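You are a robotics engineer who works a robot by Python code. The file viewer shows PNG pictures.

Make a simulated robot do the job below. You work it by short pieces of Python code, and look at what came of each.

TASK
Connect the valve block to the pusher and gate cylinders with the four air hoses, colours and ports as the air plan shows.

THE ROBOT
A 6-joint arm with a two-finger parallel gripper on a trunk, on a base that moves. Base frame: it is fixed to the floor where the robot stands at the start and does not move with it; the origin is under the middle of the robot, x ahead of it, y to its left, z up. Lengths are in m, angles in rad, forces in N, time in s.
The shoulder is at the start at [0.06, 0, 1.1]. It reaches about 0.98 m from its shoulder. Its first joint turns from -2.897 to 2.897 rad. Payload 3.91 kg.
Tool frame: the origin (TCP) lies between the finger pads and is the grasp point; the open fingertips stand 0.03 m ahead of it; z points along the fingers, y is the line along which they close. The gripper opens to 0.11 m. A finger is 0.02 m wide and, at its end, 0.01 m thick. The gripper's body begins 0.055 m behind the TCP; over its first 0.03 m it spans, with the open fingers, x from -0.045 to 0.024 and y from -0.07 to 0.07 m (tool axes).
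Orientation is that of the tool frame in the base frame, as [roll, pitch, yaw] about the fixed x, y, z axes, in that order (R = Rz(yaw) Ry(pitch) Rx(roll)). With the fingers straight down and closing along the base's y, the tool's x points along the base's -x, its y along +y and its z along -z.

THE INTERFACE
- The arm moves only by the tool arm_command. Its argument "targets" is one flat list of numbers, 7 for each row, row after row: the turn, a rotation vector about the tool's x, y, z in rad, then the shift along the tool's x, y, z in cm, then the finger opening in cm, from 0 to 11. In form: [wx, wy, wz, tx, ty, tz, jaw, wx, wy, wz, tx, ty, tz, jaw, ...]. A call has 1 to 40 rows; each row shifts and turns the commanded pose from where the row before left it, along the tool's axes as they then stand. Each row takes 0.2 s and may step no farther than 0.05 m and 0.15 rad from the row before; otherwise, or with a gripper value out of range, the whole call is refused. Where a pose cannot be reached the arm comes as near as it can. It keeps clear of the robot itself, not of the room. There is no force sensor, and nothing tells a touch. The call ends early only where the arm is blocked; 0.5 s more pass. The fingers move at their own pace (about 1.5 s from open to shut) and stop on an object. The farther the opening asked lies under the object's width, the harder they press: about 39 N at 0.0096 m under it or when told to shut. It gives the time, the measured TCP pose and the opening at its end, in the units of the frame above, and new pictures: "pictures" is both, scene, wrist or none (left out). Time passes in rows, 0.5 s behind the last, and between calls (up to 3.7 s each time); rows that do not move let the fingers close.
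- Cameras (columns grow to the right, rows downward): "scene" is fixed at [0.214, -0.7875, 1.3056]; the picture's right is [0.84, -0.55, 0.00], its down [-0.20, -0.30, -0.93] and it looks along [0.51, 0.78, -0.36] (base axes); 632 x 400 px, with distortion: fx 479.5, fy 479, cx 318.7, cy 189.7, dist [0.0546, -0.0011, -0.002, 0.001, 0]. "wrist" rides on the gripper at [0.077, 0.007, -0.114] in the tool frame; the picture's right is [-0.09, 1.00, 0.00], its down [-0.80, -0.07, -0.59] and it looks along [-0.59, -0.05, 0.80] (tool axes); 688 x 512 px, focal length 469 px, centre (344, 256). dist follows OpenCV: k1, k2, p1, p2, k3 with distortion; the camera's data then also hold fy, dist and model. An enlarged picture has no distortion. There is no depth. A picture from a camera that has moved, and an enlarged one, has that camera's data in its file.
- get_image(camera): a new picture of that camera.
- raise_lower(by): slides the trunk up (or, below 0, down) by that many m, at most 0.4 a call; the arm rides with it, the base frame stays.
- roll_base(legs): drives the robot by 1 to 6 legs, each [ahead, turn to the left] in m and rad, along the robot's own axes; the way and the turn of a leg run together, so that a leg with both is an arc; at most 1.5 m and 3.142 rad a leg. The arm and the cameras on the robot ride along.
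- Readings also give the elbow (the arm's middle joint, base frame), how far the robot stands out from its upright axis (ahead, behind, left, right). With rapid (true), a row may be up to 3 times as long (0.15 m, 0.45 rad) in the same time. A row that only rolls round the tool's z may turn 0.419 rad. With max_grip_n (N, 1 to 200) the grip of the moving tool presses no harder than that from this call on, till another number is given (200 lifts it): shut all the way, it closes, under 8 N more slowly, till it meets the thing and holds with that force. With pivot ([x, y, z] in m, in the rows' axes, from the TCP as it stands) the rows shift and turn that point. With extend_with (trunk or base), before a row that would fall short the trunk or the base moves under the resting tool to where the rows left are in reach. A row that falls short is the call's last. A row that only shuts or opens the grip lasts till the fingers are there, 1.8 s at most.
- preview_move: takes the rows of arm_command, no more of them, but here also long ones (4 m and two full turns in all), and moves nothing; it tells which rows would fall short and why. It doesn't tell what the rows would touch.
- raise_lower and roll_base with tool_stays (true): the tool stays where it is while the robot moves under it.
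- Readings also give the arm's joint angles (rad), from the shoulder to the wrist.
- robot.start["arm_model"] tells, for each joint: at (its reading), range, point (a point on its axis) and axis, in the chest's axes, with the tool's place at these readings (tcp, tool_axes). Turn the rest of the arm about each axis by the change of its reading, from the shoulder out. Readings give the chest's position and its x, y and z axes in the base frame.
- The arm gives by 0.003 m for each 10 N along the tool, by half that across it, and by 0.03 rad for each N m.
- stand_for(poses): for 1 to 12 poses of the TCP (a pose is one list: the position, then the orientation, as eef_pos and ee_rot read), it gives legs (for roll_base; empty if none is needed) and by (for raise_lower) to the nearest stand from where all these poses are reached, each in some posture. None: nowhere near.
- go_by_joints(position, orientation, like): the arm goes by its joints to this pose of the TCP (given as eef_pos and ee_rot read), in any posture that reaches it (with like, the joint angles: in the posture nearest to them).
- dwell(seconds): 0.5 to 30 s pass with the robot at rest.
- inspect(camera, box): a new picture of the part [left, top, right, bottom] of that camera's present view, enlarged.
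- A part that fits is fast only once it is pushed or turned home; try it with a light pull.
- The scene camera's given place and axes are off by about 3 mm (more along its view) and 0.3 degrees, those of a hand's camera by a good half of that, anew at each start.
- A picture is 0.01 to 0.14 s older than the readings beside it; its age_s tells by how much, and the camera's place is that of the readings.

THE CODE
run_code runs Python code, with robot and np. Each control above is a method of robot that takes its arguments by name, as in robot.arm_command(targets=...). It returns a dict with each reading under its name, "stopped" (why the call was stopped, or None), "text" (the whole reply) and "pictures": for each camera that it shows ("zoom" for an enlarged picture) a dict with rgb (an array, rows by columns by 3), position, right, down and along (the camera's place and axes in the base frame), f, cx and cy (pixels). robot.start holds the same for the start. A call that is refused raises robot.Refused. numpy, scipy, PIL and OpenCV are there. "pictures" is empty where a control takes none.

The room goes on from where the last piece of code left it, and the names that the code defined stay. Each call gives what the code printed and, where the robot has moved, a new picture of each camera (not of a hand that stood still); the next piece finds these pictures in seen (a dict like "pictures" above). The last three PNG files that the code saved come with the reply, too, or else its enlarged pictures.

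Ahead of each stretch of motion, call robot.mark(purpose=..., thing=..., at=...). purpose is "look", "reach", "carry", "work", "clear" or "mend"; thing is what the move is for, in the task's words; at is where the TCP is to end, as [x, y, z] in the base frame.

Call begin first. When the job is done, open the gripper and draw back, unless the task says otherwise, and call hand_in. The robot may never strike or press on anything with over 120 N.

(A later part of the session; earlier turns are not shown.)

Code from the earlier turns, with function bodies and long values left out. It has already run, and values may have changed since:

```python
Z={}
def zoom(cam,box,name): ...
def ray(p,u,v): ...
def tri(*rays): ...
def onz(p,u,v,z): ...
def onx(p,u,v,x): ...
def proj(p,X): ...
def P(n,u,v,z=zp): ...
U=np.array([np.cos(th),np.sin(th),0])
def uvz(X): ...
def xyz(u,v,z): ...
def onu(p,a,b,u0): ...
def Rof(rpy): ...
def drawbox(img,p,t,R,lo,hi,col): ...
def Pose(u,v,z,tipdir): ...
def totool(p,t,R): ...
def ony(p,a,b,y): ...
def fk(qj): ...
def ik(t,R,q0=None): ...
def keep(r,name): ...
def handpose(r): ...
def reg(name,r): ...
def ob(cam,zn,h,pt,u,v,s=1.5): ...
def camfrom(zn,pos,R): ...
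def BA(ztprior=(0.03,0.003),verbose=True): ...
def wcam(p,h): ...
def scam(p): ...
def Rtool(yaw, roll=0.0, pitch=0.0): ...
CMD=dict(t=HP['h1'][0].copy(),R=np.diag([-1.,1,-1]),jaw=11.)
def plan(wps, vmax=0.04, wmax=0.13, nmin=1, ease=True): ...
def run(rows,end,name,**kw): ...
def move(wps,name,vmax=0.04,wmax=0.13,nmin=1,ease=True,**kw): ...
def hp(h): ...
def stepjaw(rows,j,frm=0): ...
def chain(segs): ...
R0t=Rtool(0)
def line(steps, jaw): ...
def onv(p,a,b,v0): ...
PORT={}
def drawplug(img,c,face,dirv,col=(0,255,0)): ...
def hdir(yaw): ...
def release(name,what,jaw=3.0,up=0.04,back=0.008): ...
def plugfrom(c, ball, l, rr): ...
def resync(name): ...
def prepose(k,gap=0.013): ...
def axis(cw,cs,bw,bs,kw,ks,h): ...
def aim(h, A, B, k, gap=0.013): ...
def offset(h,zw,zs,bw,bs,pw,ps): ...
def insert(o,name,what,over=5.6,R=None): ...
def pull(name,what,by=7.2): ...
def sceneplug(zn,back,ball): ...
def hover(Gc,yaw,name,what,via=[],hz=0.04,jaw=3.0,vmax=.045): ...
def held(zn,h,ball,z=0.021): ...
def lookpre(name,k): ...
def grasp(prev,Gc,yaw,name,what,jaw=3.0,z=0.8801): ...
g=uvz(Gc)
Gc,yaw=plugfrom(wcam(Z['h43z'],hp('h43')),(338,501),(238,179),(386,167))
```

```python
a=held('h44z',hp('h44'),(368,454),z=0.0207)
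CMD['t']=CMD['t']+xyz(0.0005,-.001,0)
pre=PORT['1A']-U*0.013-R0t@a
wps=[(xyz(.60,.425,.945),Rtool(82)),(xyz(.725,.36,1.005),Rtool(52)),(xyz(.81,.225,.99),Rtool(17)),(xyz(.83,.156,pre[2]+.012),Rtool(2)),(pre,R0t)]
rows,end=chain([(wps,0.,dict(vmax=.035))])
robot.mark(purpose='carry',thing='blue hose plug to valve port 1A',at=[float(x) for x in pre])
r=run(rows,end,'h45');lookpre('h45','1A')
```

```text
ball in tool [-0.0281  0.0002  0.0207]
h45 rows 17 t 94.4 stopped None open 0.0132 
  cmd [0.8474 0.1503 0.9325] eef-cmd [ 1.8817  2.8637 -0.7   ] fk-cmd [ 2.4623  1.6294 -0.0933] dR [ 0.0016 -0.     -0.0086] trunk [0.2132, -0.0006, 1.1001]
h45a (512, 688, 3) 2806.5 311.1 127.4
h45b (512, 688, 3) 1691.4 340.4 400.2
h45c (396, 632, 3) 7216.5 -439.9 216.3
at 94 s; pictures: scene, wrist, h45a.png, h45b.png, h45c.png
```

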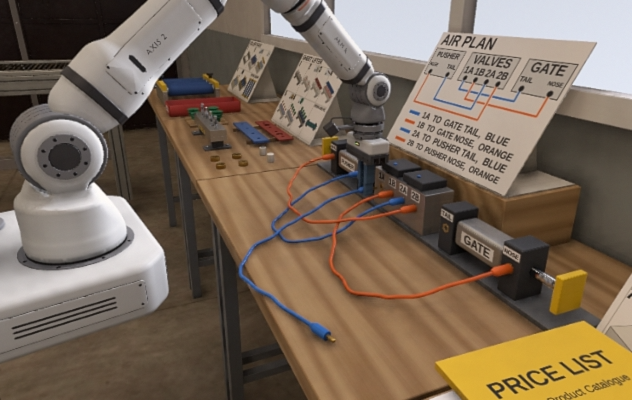

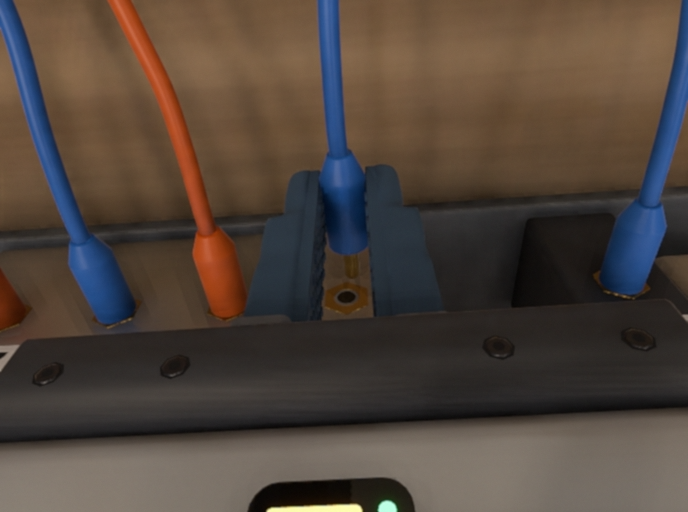

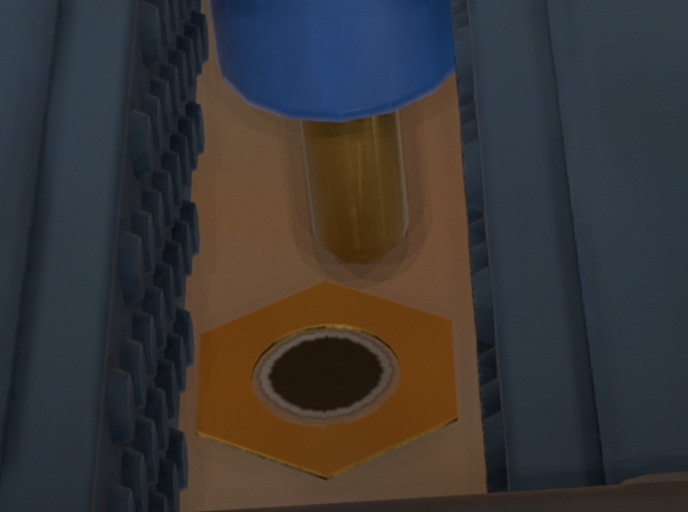

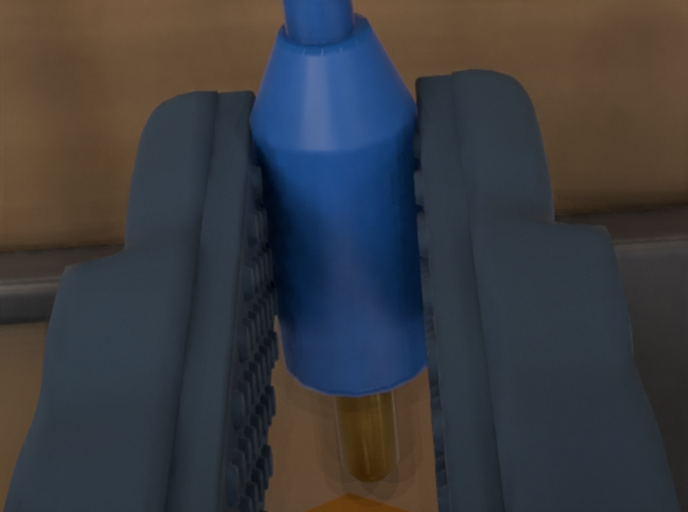

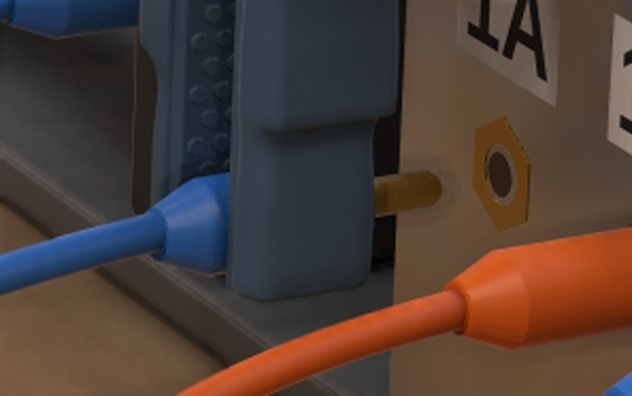

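```python
h=hp('h45');A,B=axis(wcam(Z['h45b'],h),scam(Z['h45c']),(370,453),(424,188),(322,34),(158,233),h)
o=offset(h,'h45a','h45c',(360,217),(424,188),(326,375),(499,173))
def insert(o,name,what,over=5.6):
    tot=o[0]+13+over;first=min(3,o[0]-7);rest=tot-first
    steps=[(first,o[1],o[2])]+[(rest*f,0,0) for f in(.16,.24,.22,.18,.12,.08)]
    rows,end=line(steps,0.)
    robot.mark(purpose='work',thing=what,at=[float(x) for x in end[0]])
    r=run(rows,end,name);print(r['chest axes'][0]);zoom('wrist',[292,205,407,290],name+'z');return r
if abs(o[1])<3.8 and abs(o[2])<2 and 9<o[0]<18: r=insert(o,'h46','push blue hose plug into valve port 1A')
```

```text
ball [0.8773 0.1535 0.9107] 0.5 back [0.8311 0.1524 0.9106] 0.56 len 0.0462 pitch 0.2 yaw 1.3
  tool [-0.0278  0.0005  0.0213] [ 0.0184 -0.0002  0.0214]
ball [0.8774 0.1534 0.9107] 0.56 port [0.8886 0.1505 0.9125] 0.49 port-ball mm [11.2737 -2.9612  1.8003]
h46 rows 7 t 95.9 stopped None open 0.0132 
  cmd [0.8773 0.1474 0.9343] eef-cmd [-3.8651  2.0954 -1.4003] fk-cmd [-3.7178  3.913   0.1084] dR [ 0.0017  0.014  -0.0096] trunk [0.2117, 0.0013, 1.1005]
[1.0, -0.0002, 0.0006]
h46z (512, 688, 3) 2806.5 311.1 306.9
at 96 s; pictures: scene, wrist, h46z.png
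```

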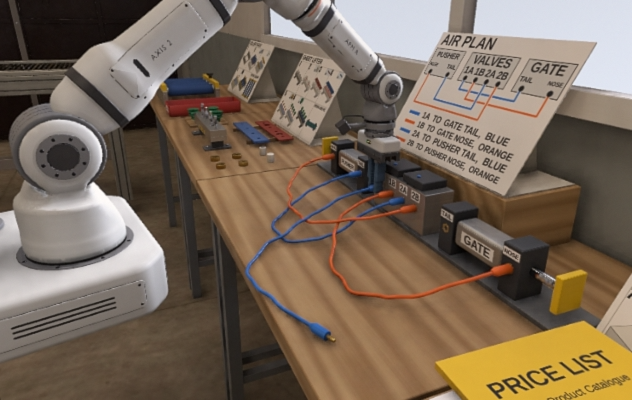

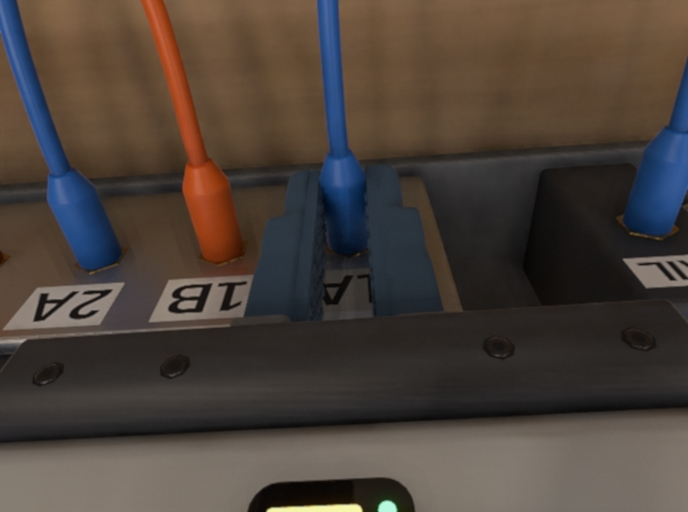

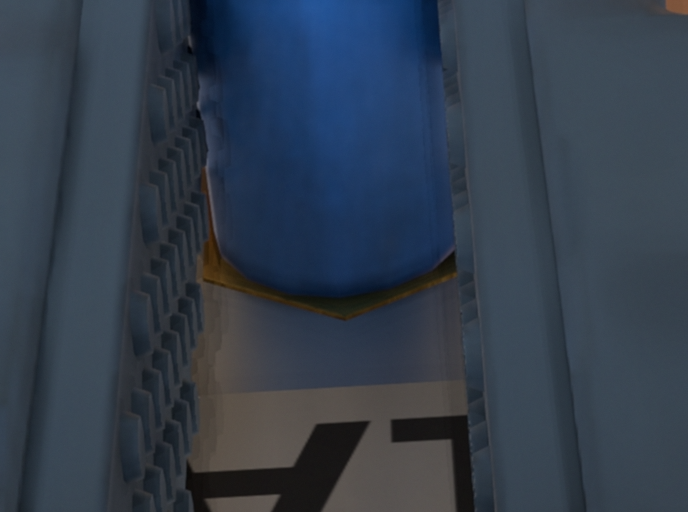

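```python
r=pull('h47','light pull on the plug in valve port 1A',by=7.8)
zoom('scene',[288,310,358,355],'s41')
```

```text
h47 rows 2 t 96.6 stopped None open 0.0132 
  cmd [0.8695 0.1474 0.9343] eef-cmd [ 3.4251  2.1062 -1.9003] fk-cmd [ 4.62    1.6123 -1.4014] dR [-0.0006 -0.005  -0.0086] trunk [0.2144, -0.0008, 1.1001]
[1.0, -0.0002, -0.0012]
h47z (512, 688, 3) 2806.5 311.1 306.9
s41 (396, 632, 3) 4253.0 278.3 -1065.6
at 97 s; pictures: scene, wrist, h47z.png, s41.png
```

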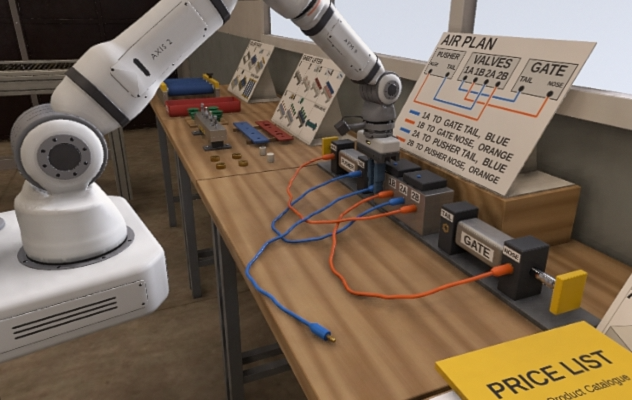

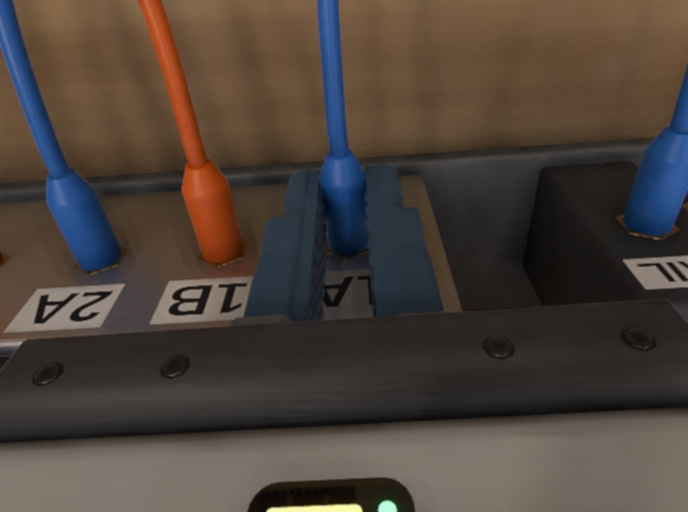

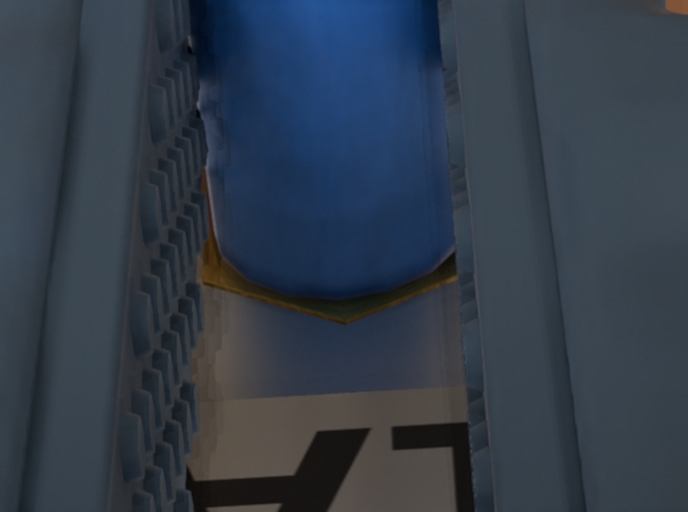

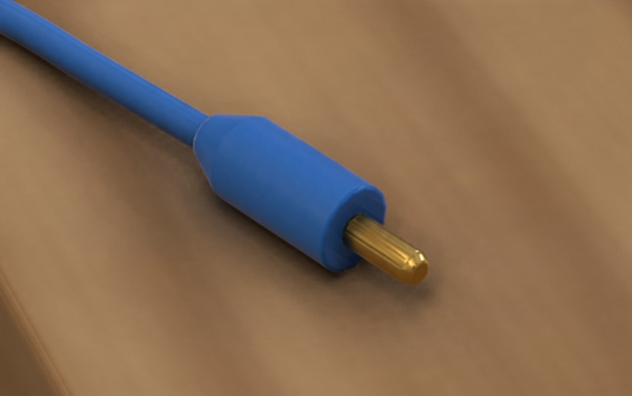

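```python
Gc,yaw=sceneplug('s41',(211,138),(411,266))
r=release('h48','blue hose plug in valve port 1A')
CMD['t']=CMD['t']+xyz(.0015,.0015,-0.0005)
g=uvz(Gc)
r=hover(Gc,yaw,'h49','free plug of the last blue hose',via=[(xyz(g[0]+.035,g[1]+.04,.966),Rtool(yaw+8))])
```

```text
back [ 0.571  -0.1954  0.8594] ball [ 0.5879 -0.2384  0.8594] len 0.0462 yaw -68.6 grasp [ 0.5776 -0.2122  0.8594]
h48 rows 3 t 97.9 stopped None open 0.0303 
  cmd [0.8615 0.1474 0.9743] eef-cmd [ 1.5098  0.7476 -0.8003] fk-cmd [0.5986 1.9015 0.3673] dR [ 0.0016 -0.     -0.0036] trunk [0.2123, 0.0006, 1.1006]
h49 rows 13 t 100.8 stopped None open 0.0303 
  cmd [ 0.5776 -0.2122  0.9207] eef-cmd [ 0.6979 -1.7284  3.2   ] fk-cmd [ 0.0322 -0.1525  2.7489] dR [-0.0026 -0.003  -0.006 ] trunk [0.2121, 0.0004, 1.1007]
h49z (512, 688, 3) 1844.2 310.6 653.1
at 101 s; pictures: scene, wrist, h49z.png
```

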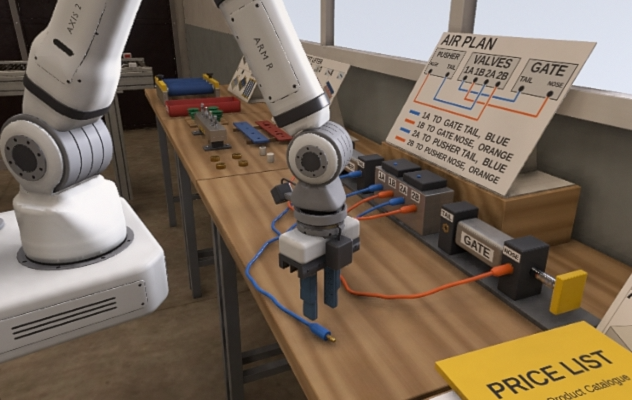

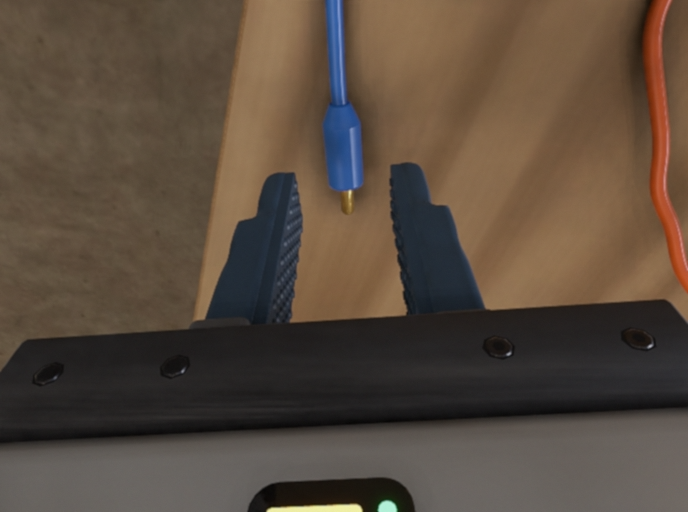

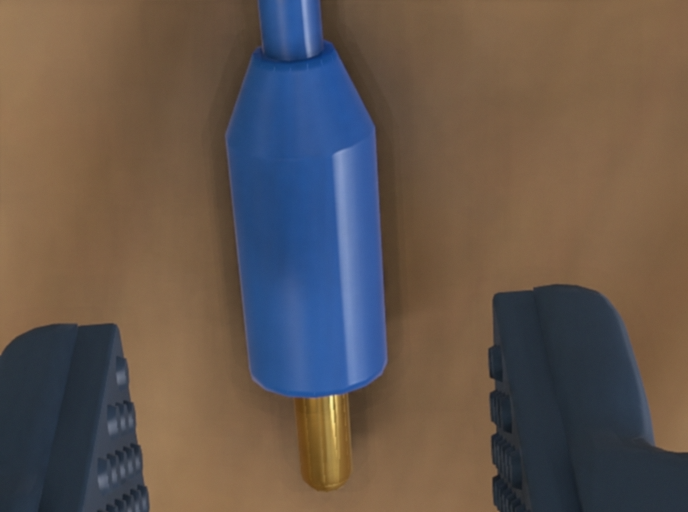

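```python
Gc,yaw=plugfrom(wcam(Z['h49z'],hp('h49')),(326,465),(226,138),(375,127))
r=grasp('h49',Gc,yaw,'h50','free plug of the last blue hose',z=0.8806)
```

```text
ball [ 0.5877 -0.239   0.8594] shoulder [ 0.5738 -0.2029  0.8594] len 0.0386 dia 0.015 yaw -69.0 grasp [ 0.5775 -0.2126  0.8594]
h50d rows 5 t 102.1 stopped None open 0.0302 
  cmd [ 0.5775 -0.2126  0.8806] eef-cmd [ 0.7704  1.1302 -0.7   ] fk-cmd [-0.8272  1.9981  0.0534] dR [-0.0016 -0.005  -0.0064] trunk [0.2118, 0.001, 1.1009]
h50 rows 1 t 102.9 stopped None open 0.0133 
  cmd [ 0.5775 -0.2126  0.8806] eef-cmd [ 0.672   1.1126 -0.7   ] fk-cmd [-0.0069  1.1547  0.8526] dR [ 0.0006 -0.003  -0.0064] trunk [0.2118, 0.0009, 1.1006]
h50z (512, 688, 3) 1691.4 340.4 400.2
at 103 s; pictures: scene, wrist, h50z.png
```

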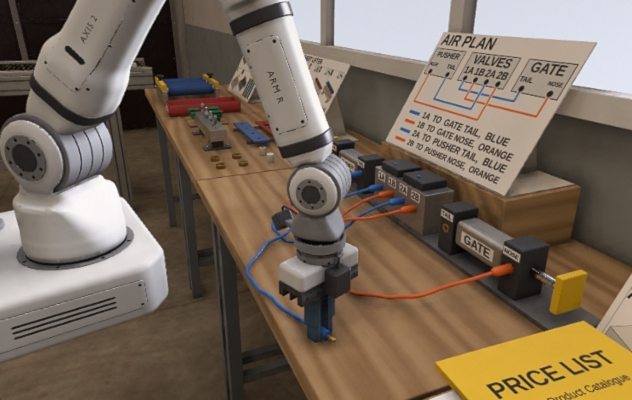

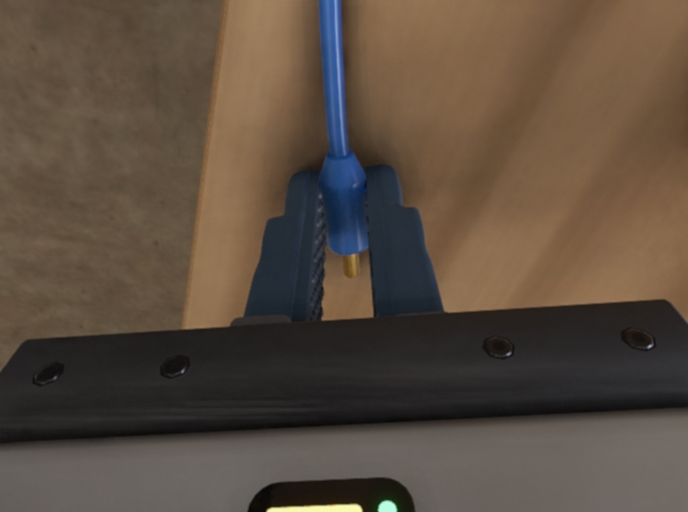

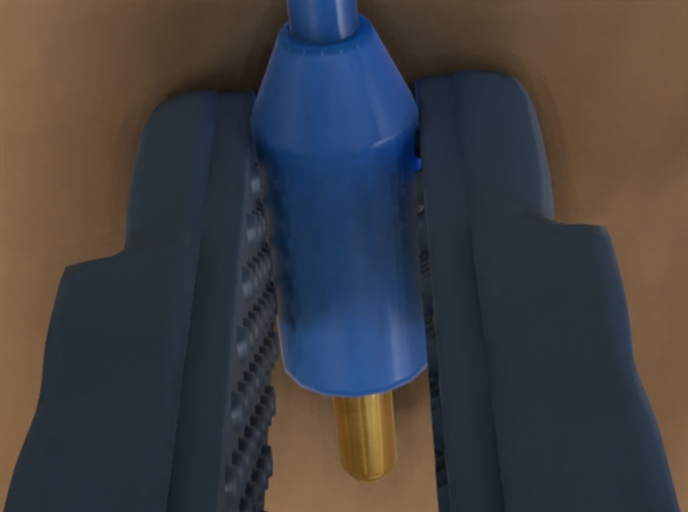

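```python
a=held('h50z',hp('h50'),(368,452),z=0.0208)
CMD['t']=CMD['t']+xyz(0,.0008,0)
pre=PORT['GT']-U*0.013-R0t@a
wps=[(xyz(.595,-.205,.935),Rtool(-62)),(xyz(.70,-.155,.975),Rtool(-36)),(xyz(.80,-.095,.95),Rtool(-8)),(xyz(.83,-.087,pre[2]+.002),Rtool(-1)),(pre,R0t)]
rows,end=chain([(wps,0.,dict(vmax=.033))])
robot.mark(purpose='carry',thing='blue hose plug to gate tail port',at=[float(x) for x in pre])
r=run(rows,end,'h51');lookpre('h51','GT')
```

```text
ball in tool [-0.0279  0.0002  0.0208]
h51 rows 13 t 105.9 stopped None open 0.0133 
  cmd [ 0.8476 -0.0872  0.9326] eef-cmd [ 0.2144  0.5063 -4.5   ] fk-cmd [ 0.5572  1.8538 -2.3808] dR [ 0.0066 -0.001  -0.0036] trunk [0.2123, 0.0006, 1.1007]
h51a (512, 688, 3) 2806.5 311.1 127.4
h51b (512, 688, 3) 1691.4 340.4 400.2
h51c (396, 632, 3) 6337.4 -1175.4 -334.2
at 106 s; pictures: scene, wrist, h51a.png, h51b.png, h51c.png
```

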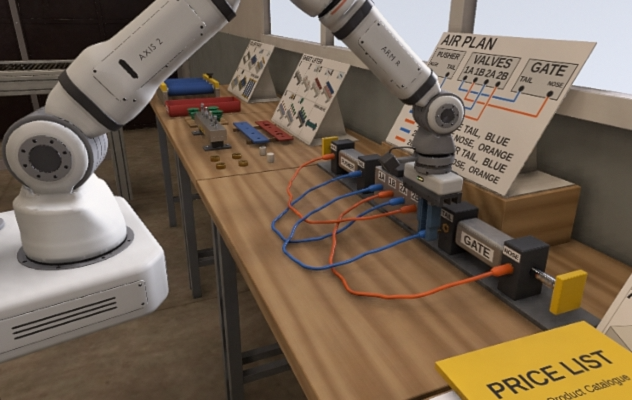

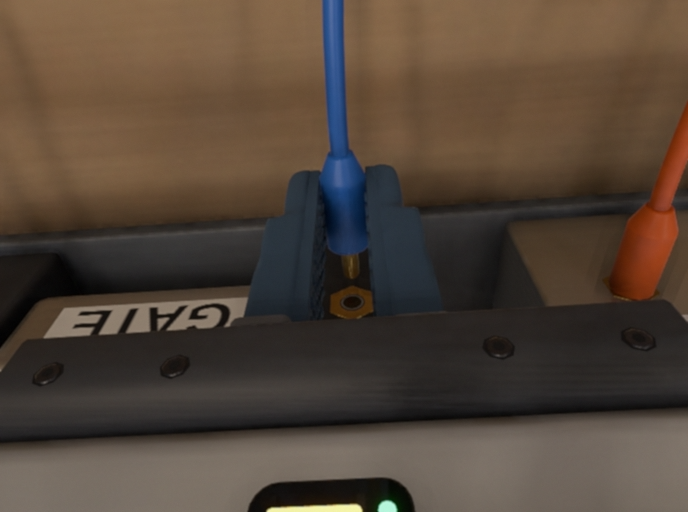

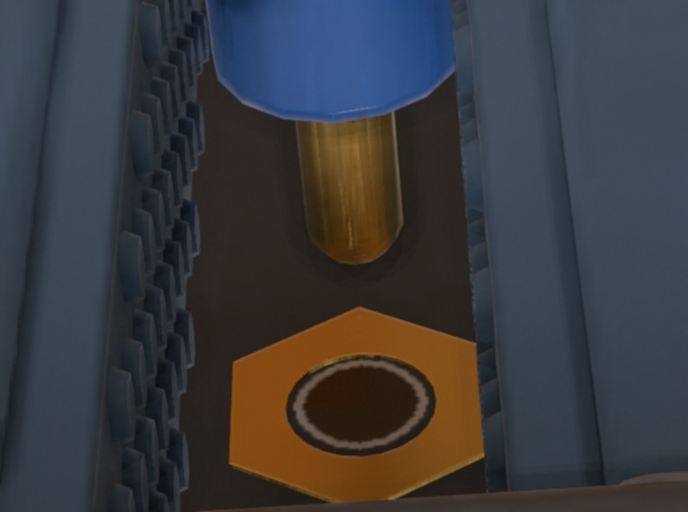

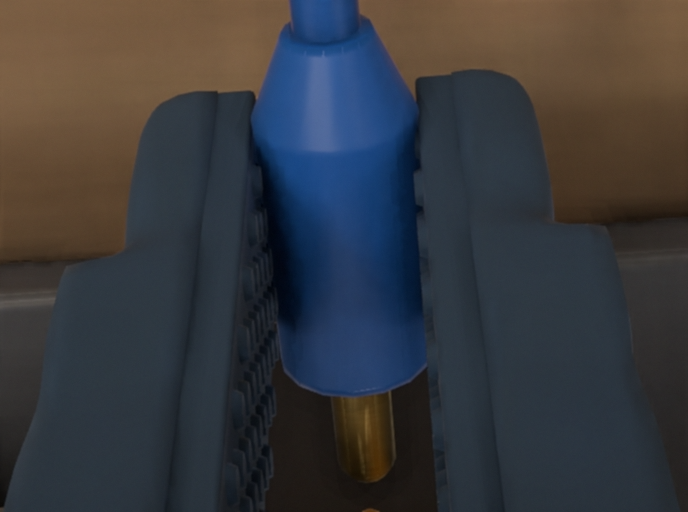

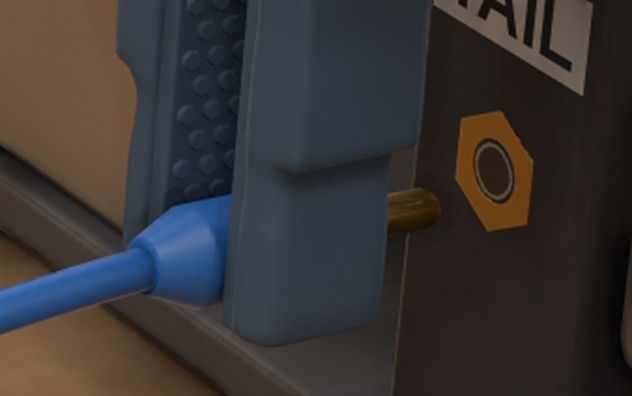

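```python
h=hp('h51');A,B=axis(wcam(Z['h51b'],h),scam(Z['h51c']),(366,454),(420,208),(326,35),(143,266),h)
o=offset(h,'h51a','h51c',(354,217),(420,208),(361,405),(494,170))
if abs(o[1])<3 and abs(o[2])<4.5 and 9<o[0]<18: r=insert(o,'h52','push blue hose plug into gate tail port')
```

```text
ball [ 0.8763 -0.0863  0.908 ] 0.15 back [ 0.8298 -0.0864  0.9081] 0.1 len 0.0464 pitch -0.0 yaw 0.0
  tool [-0.0283 -0.0001  0.0208] [0.0181 0.     0.0207]
ball [ 0.8763 -0.0863  0.908 ] 0.14 port [ 0.8883 -0.0868  0.9119] 0.12 port-ball mm [12.0137 -0.4469  3.9123]
h52 rows 7 t 107.6 stopped None open 0.0133 
  cmd [ 0.8782 -0.0876  0.9365] eef-cmd [-5.1528  0.0638 -3.4123] fk-cmd [-5.2908 -0.1598 -3.46  ] dR [ 0.0056  0.011  -0.0006] trunk [0.211, -0.0002, 1.1002]
[1.0, -0.0002, 0.0011]
h52z (512, 688, 3) 2806.5 311.1 306.9
at 108 s; pictures: scene, wrist, h52z.png
```

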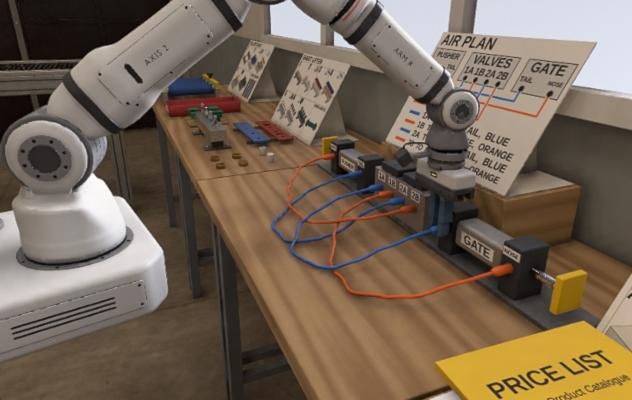

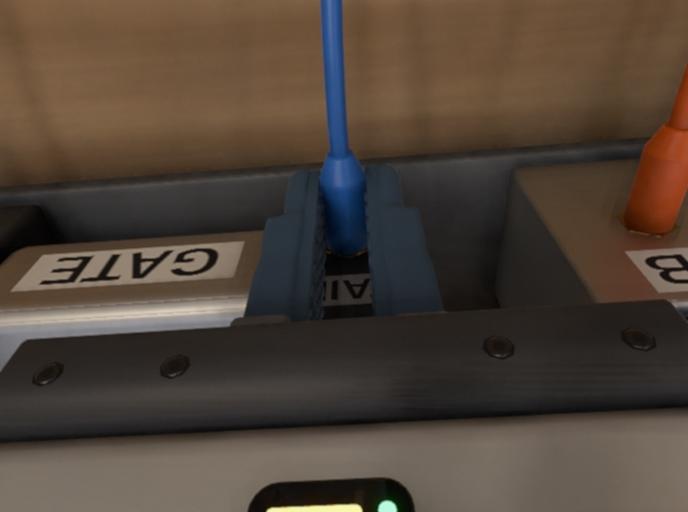

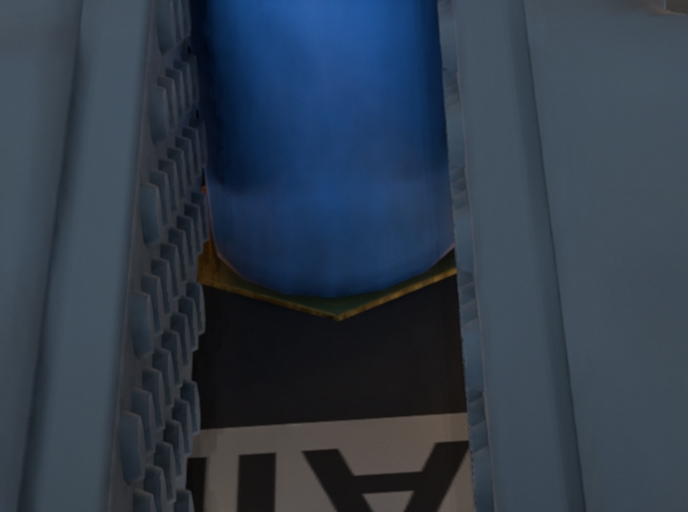

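```python
r=pull('h53','light pull on the plug in gate tail port',by=7.8)
```

```text
h53 rows 2 t 108.2 stopped None open 0.0133 
  cmd [ 0.8704 -0.0876  0.9365] eef-cmd [ 2.4503  0.0287 -3.7123] fk-cmd [ 2.4466  0.6916 -4.3827] dR [ 0.0056 -0.002  -0.0006] trunk [0.2134, -0.0006, 1.099]
[1.0, -0.0002, -0.0009]
h53z (512, 688, 3) 2806.5 311.1 306.9
at 108 s; pictures: scene, wrist, h53z.png
```

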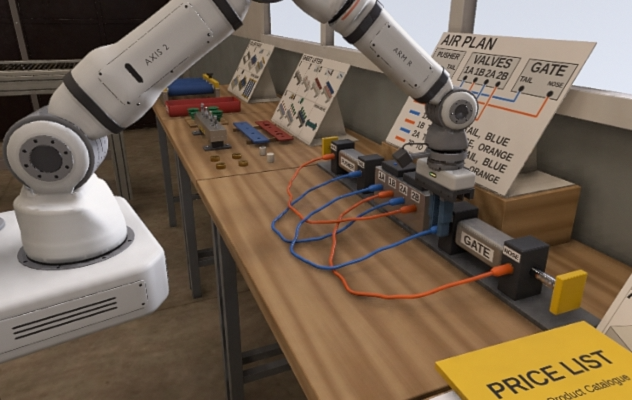

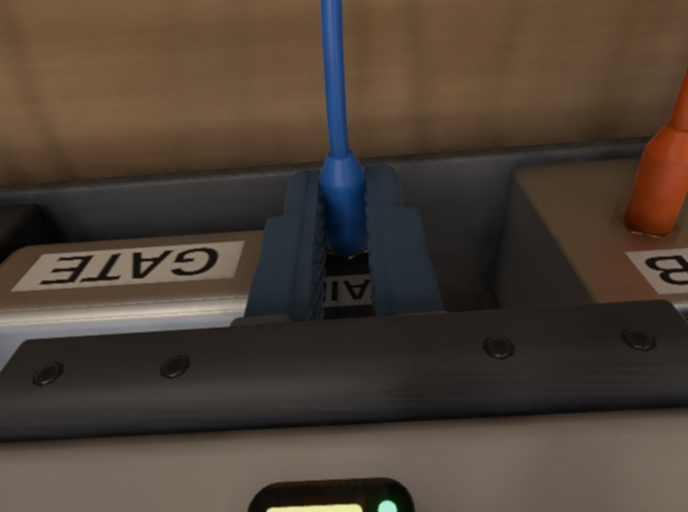

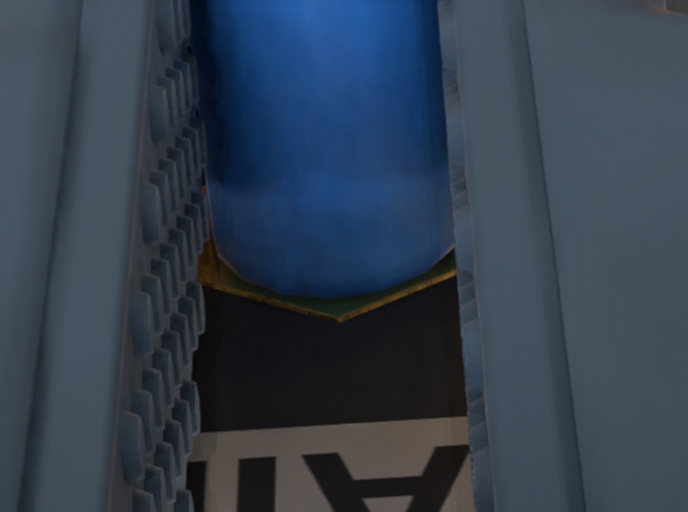

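```python
c0=uvz(CMD['t']);tgt=xyz(.68,-.03,1.16)
robot.mark(purpose='clear',thing='air hoses, all connected',at=[float(x) for x in tgt])
rows,end=chain([(None,3.0,{}),([(xyz(c0[0]-.008,c0[1],c0[2]+.045),R0t),(xyz(.80,-.07,1.07),R0t),(tgt,R0t)],3.0,dict(vmax=.042))])
rows[4:,6]=9.0;end=(end[0],end[1],9.0)
r=run(rows,end,'h54')
zoom('scene',[305,135,425,225],'e1')
zoom('scene',[415,195,545,290],'e2')
zoom('scene',[255,135,535,312],'e3')
```

```text
h54 rows 10 t 110.9 stopped None open 0.0903 
  cmd [ 0.68 -0.03  1.16] eef-cmd [-0.0196 -0.0008 -5.4   ] fk-cmd [-1.6178  1.0625 -5.5587] dR [ 0.0036 -0.     -0.0026] trunk [0.2125, 0.0007, 1.0997]
e1 (396, 632, 3) 2106.5 113.4 240.3
e2 (396, 632, 3) 2002.8 -350.8 -22.4
e3 (396, 632, 3) 1074.0 147.8 122.2
at 111 s; pictures: scene, wrist, e1.png, e2.png, e3.png
```

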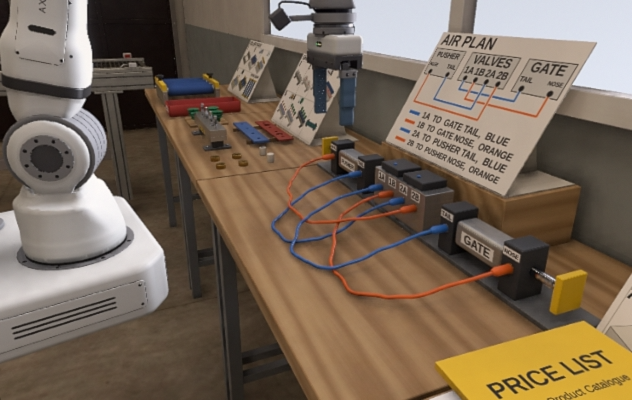

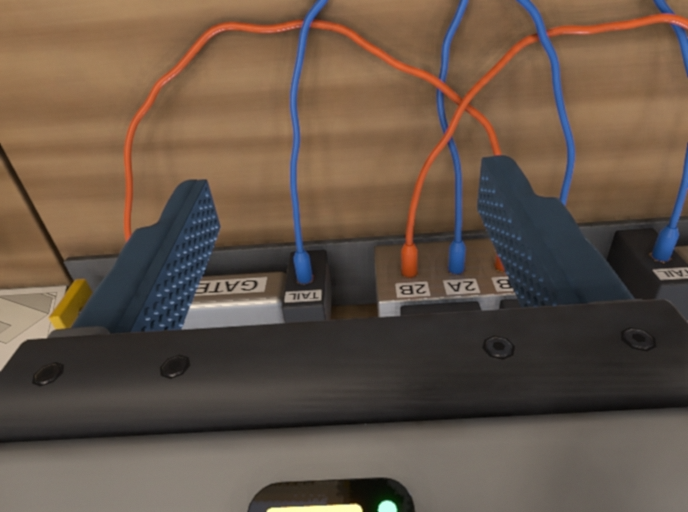

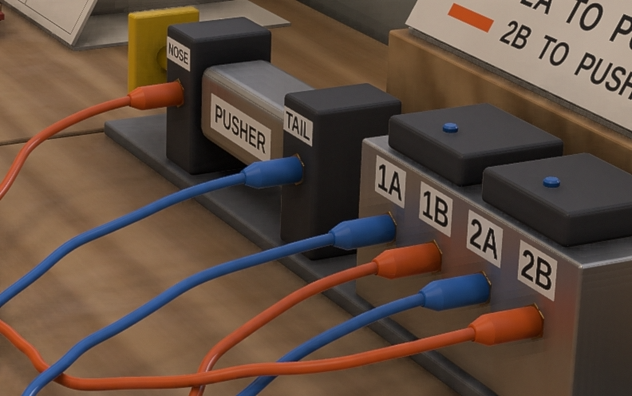

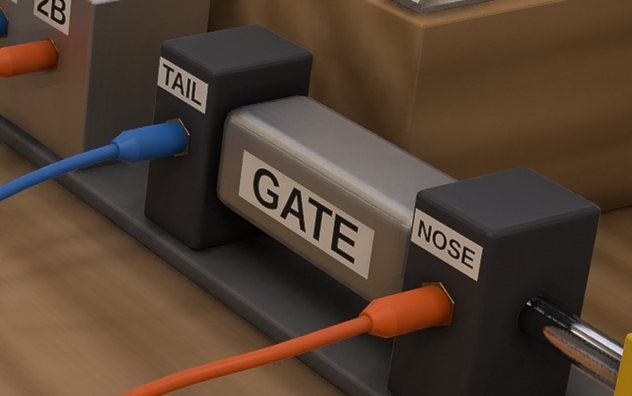

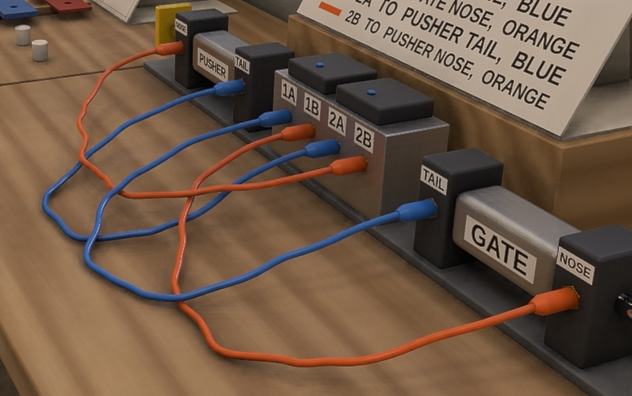

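Request:
hand_in()

```text
Handed in.
```

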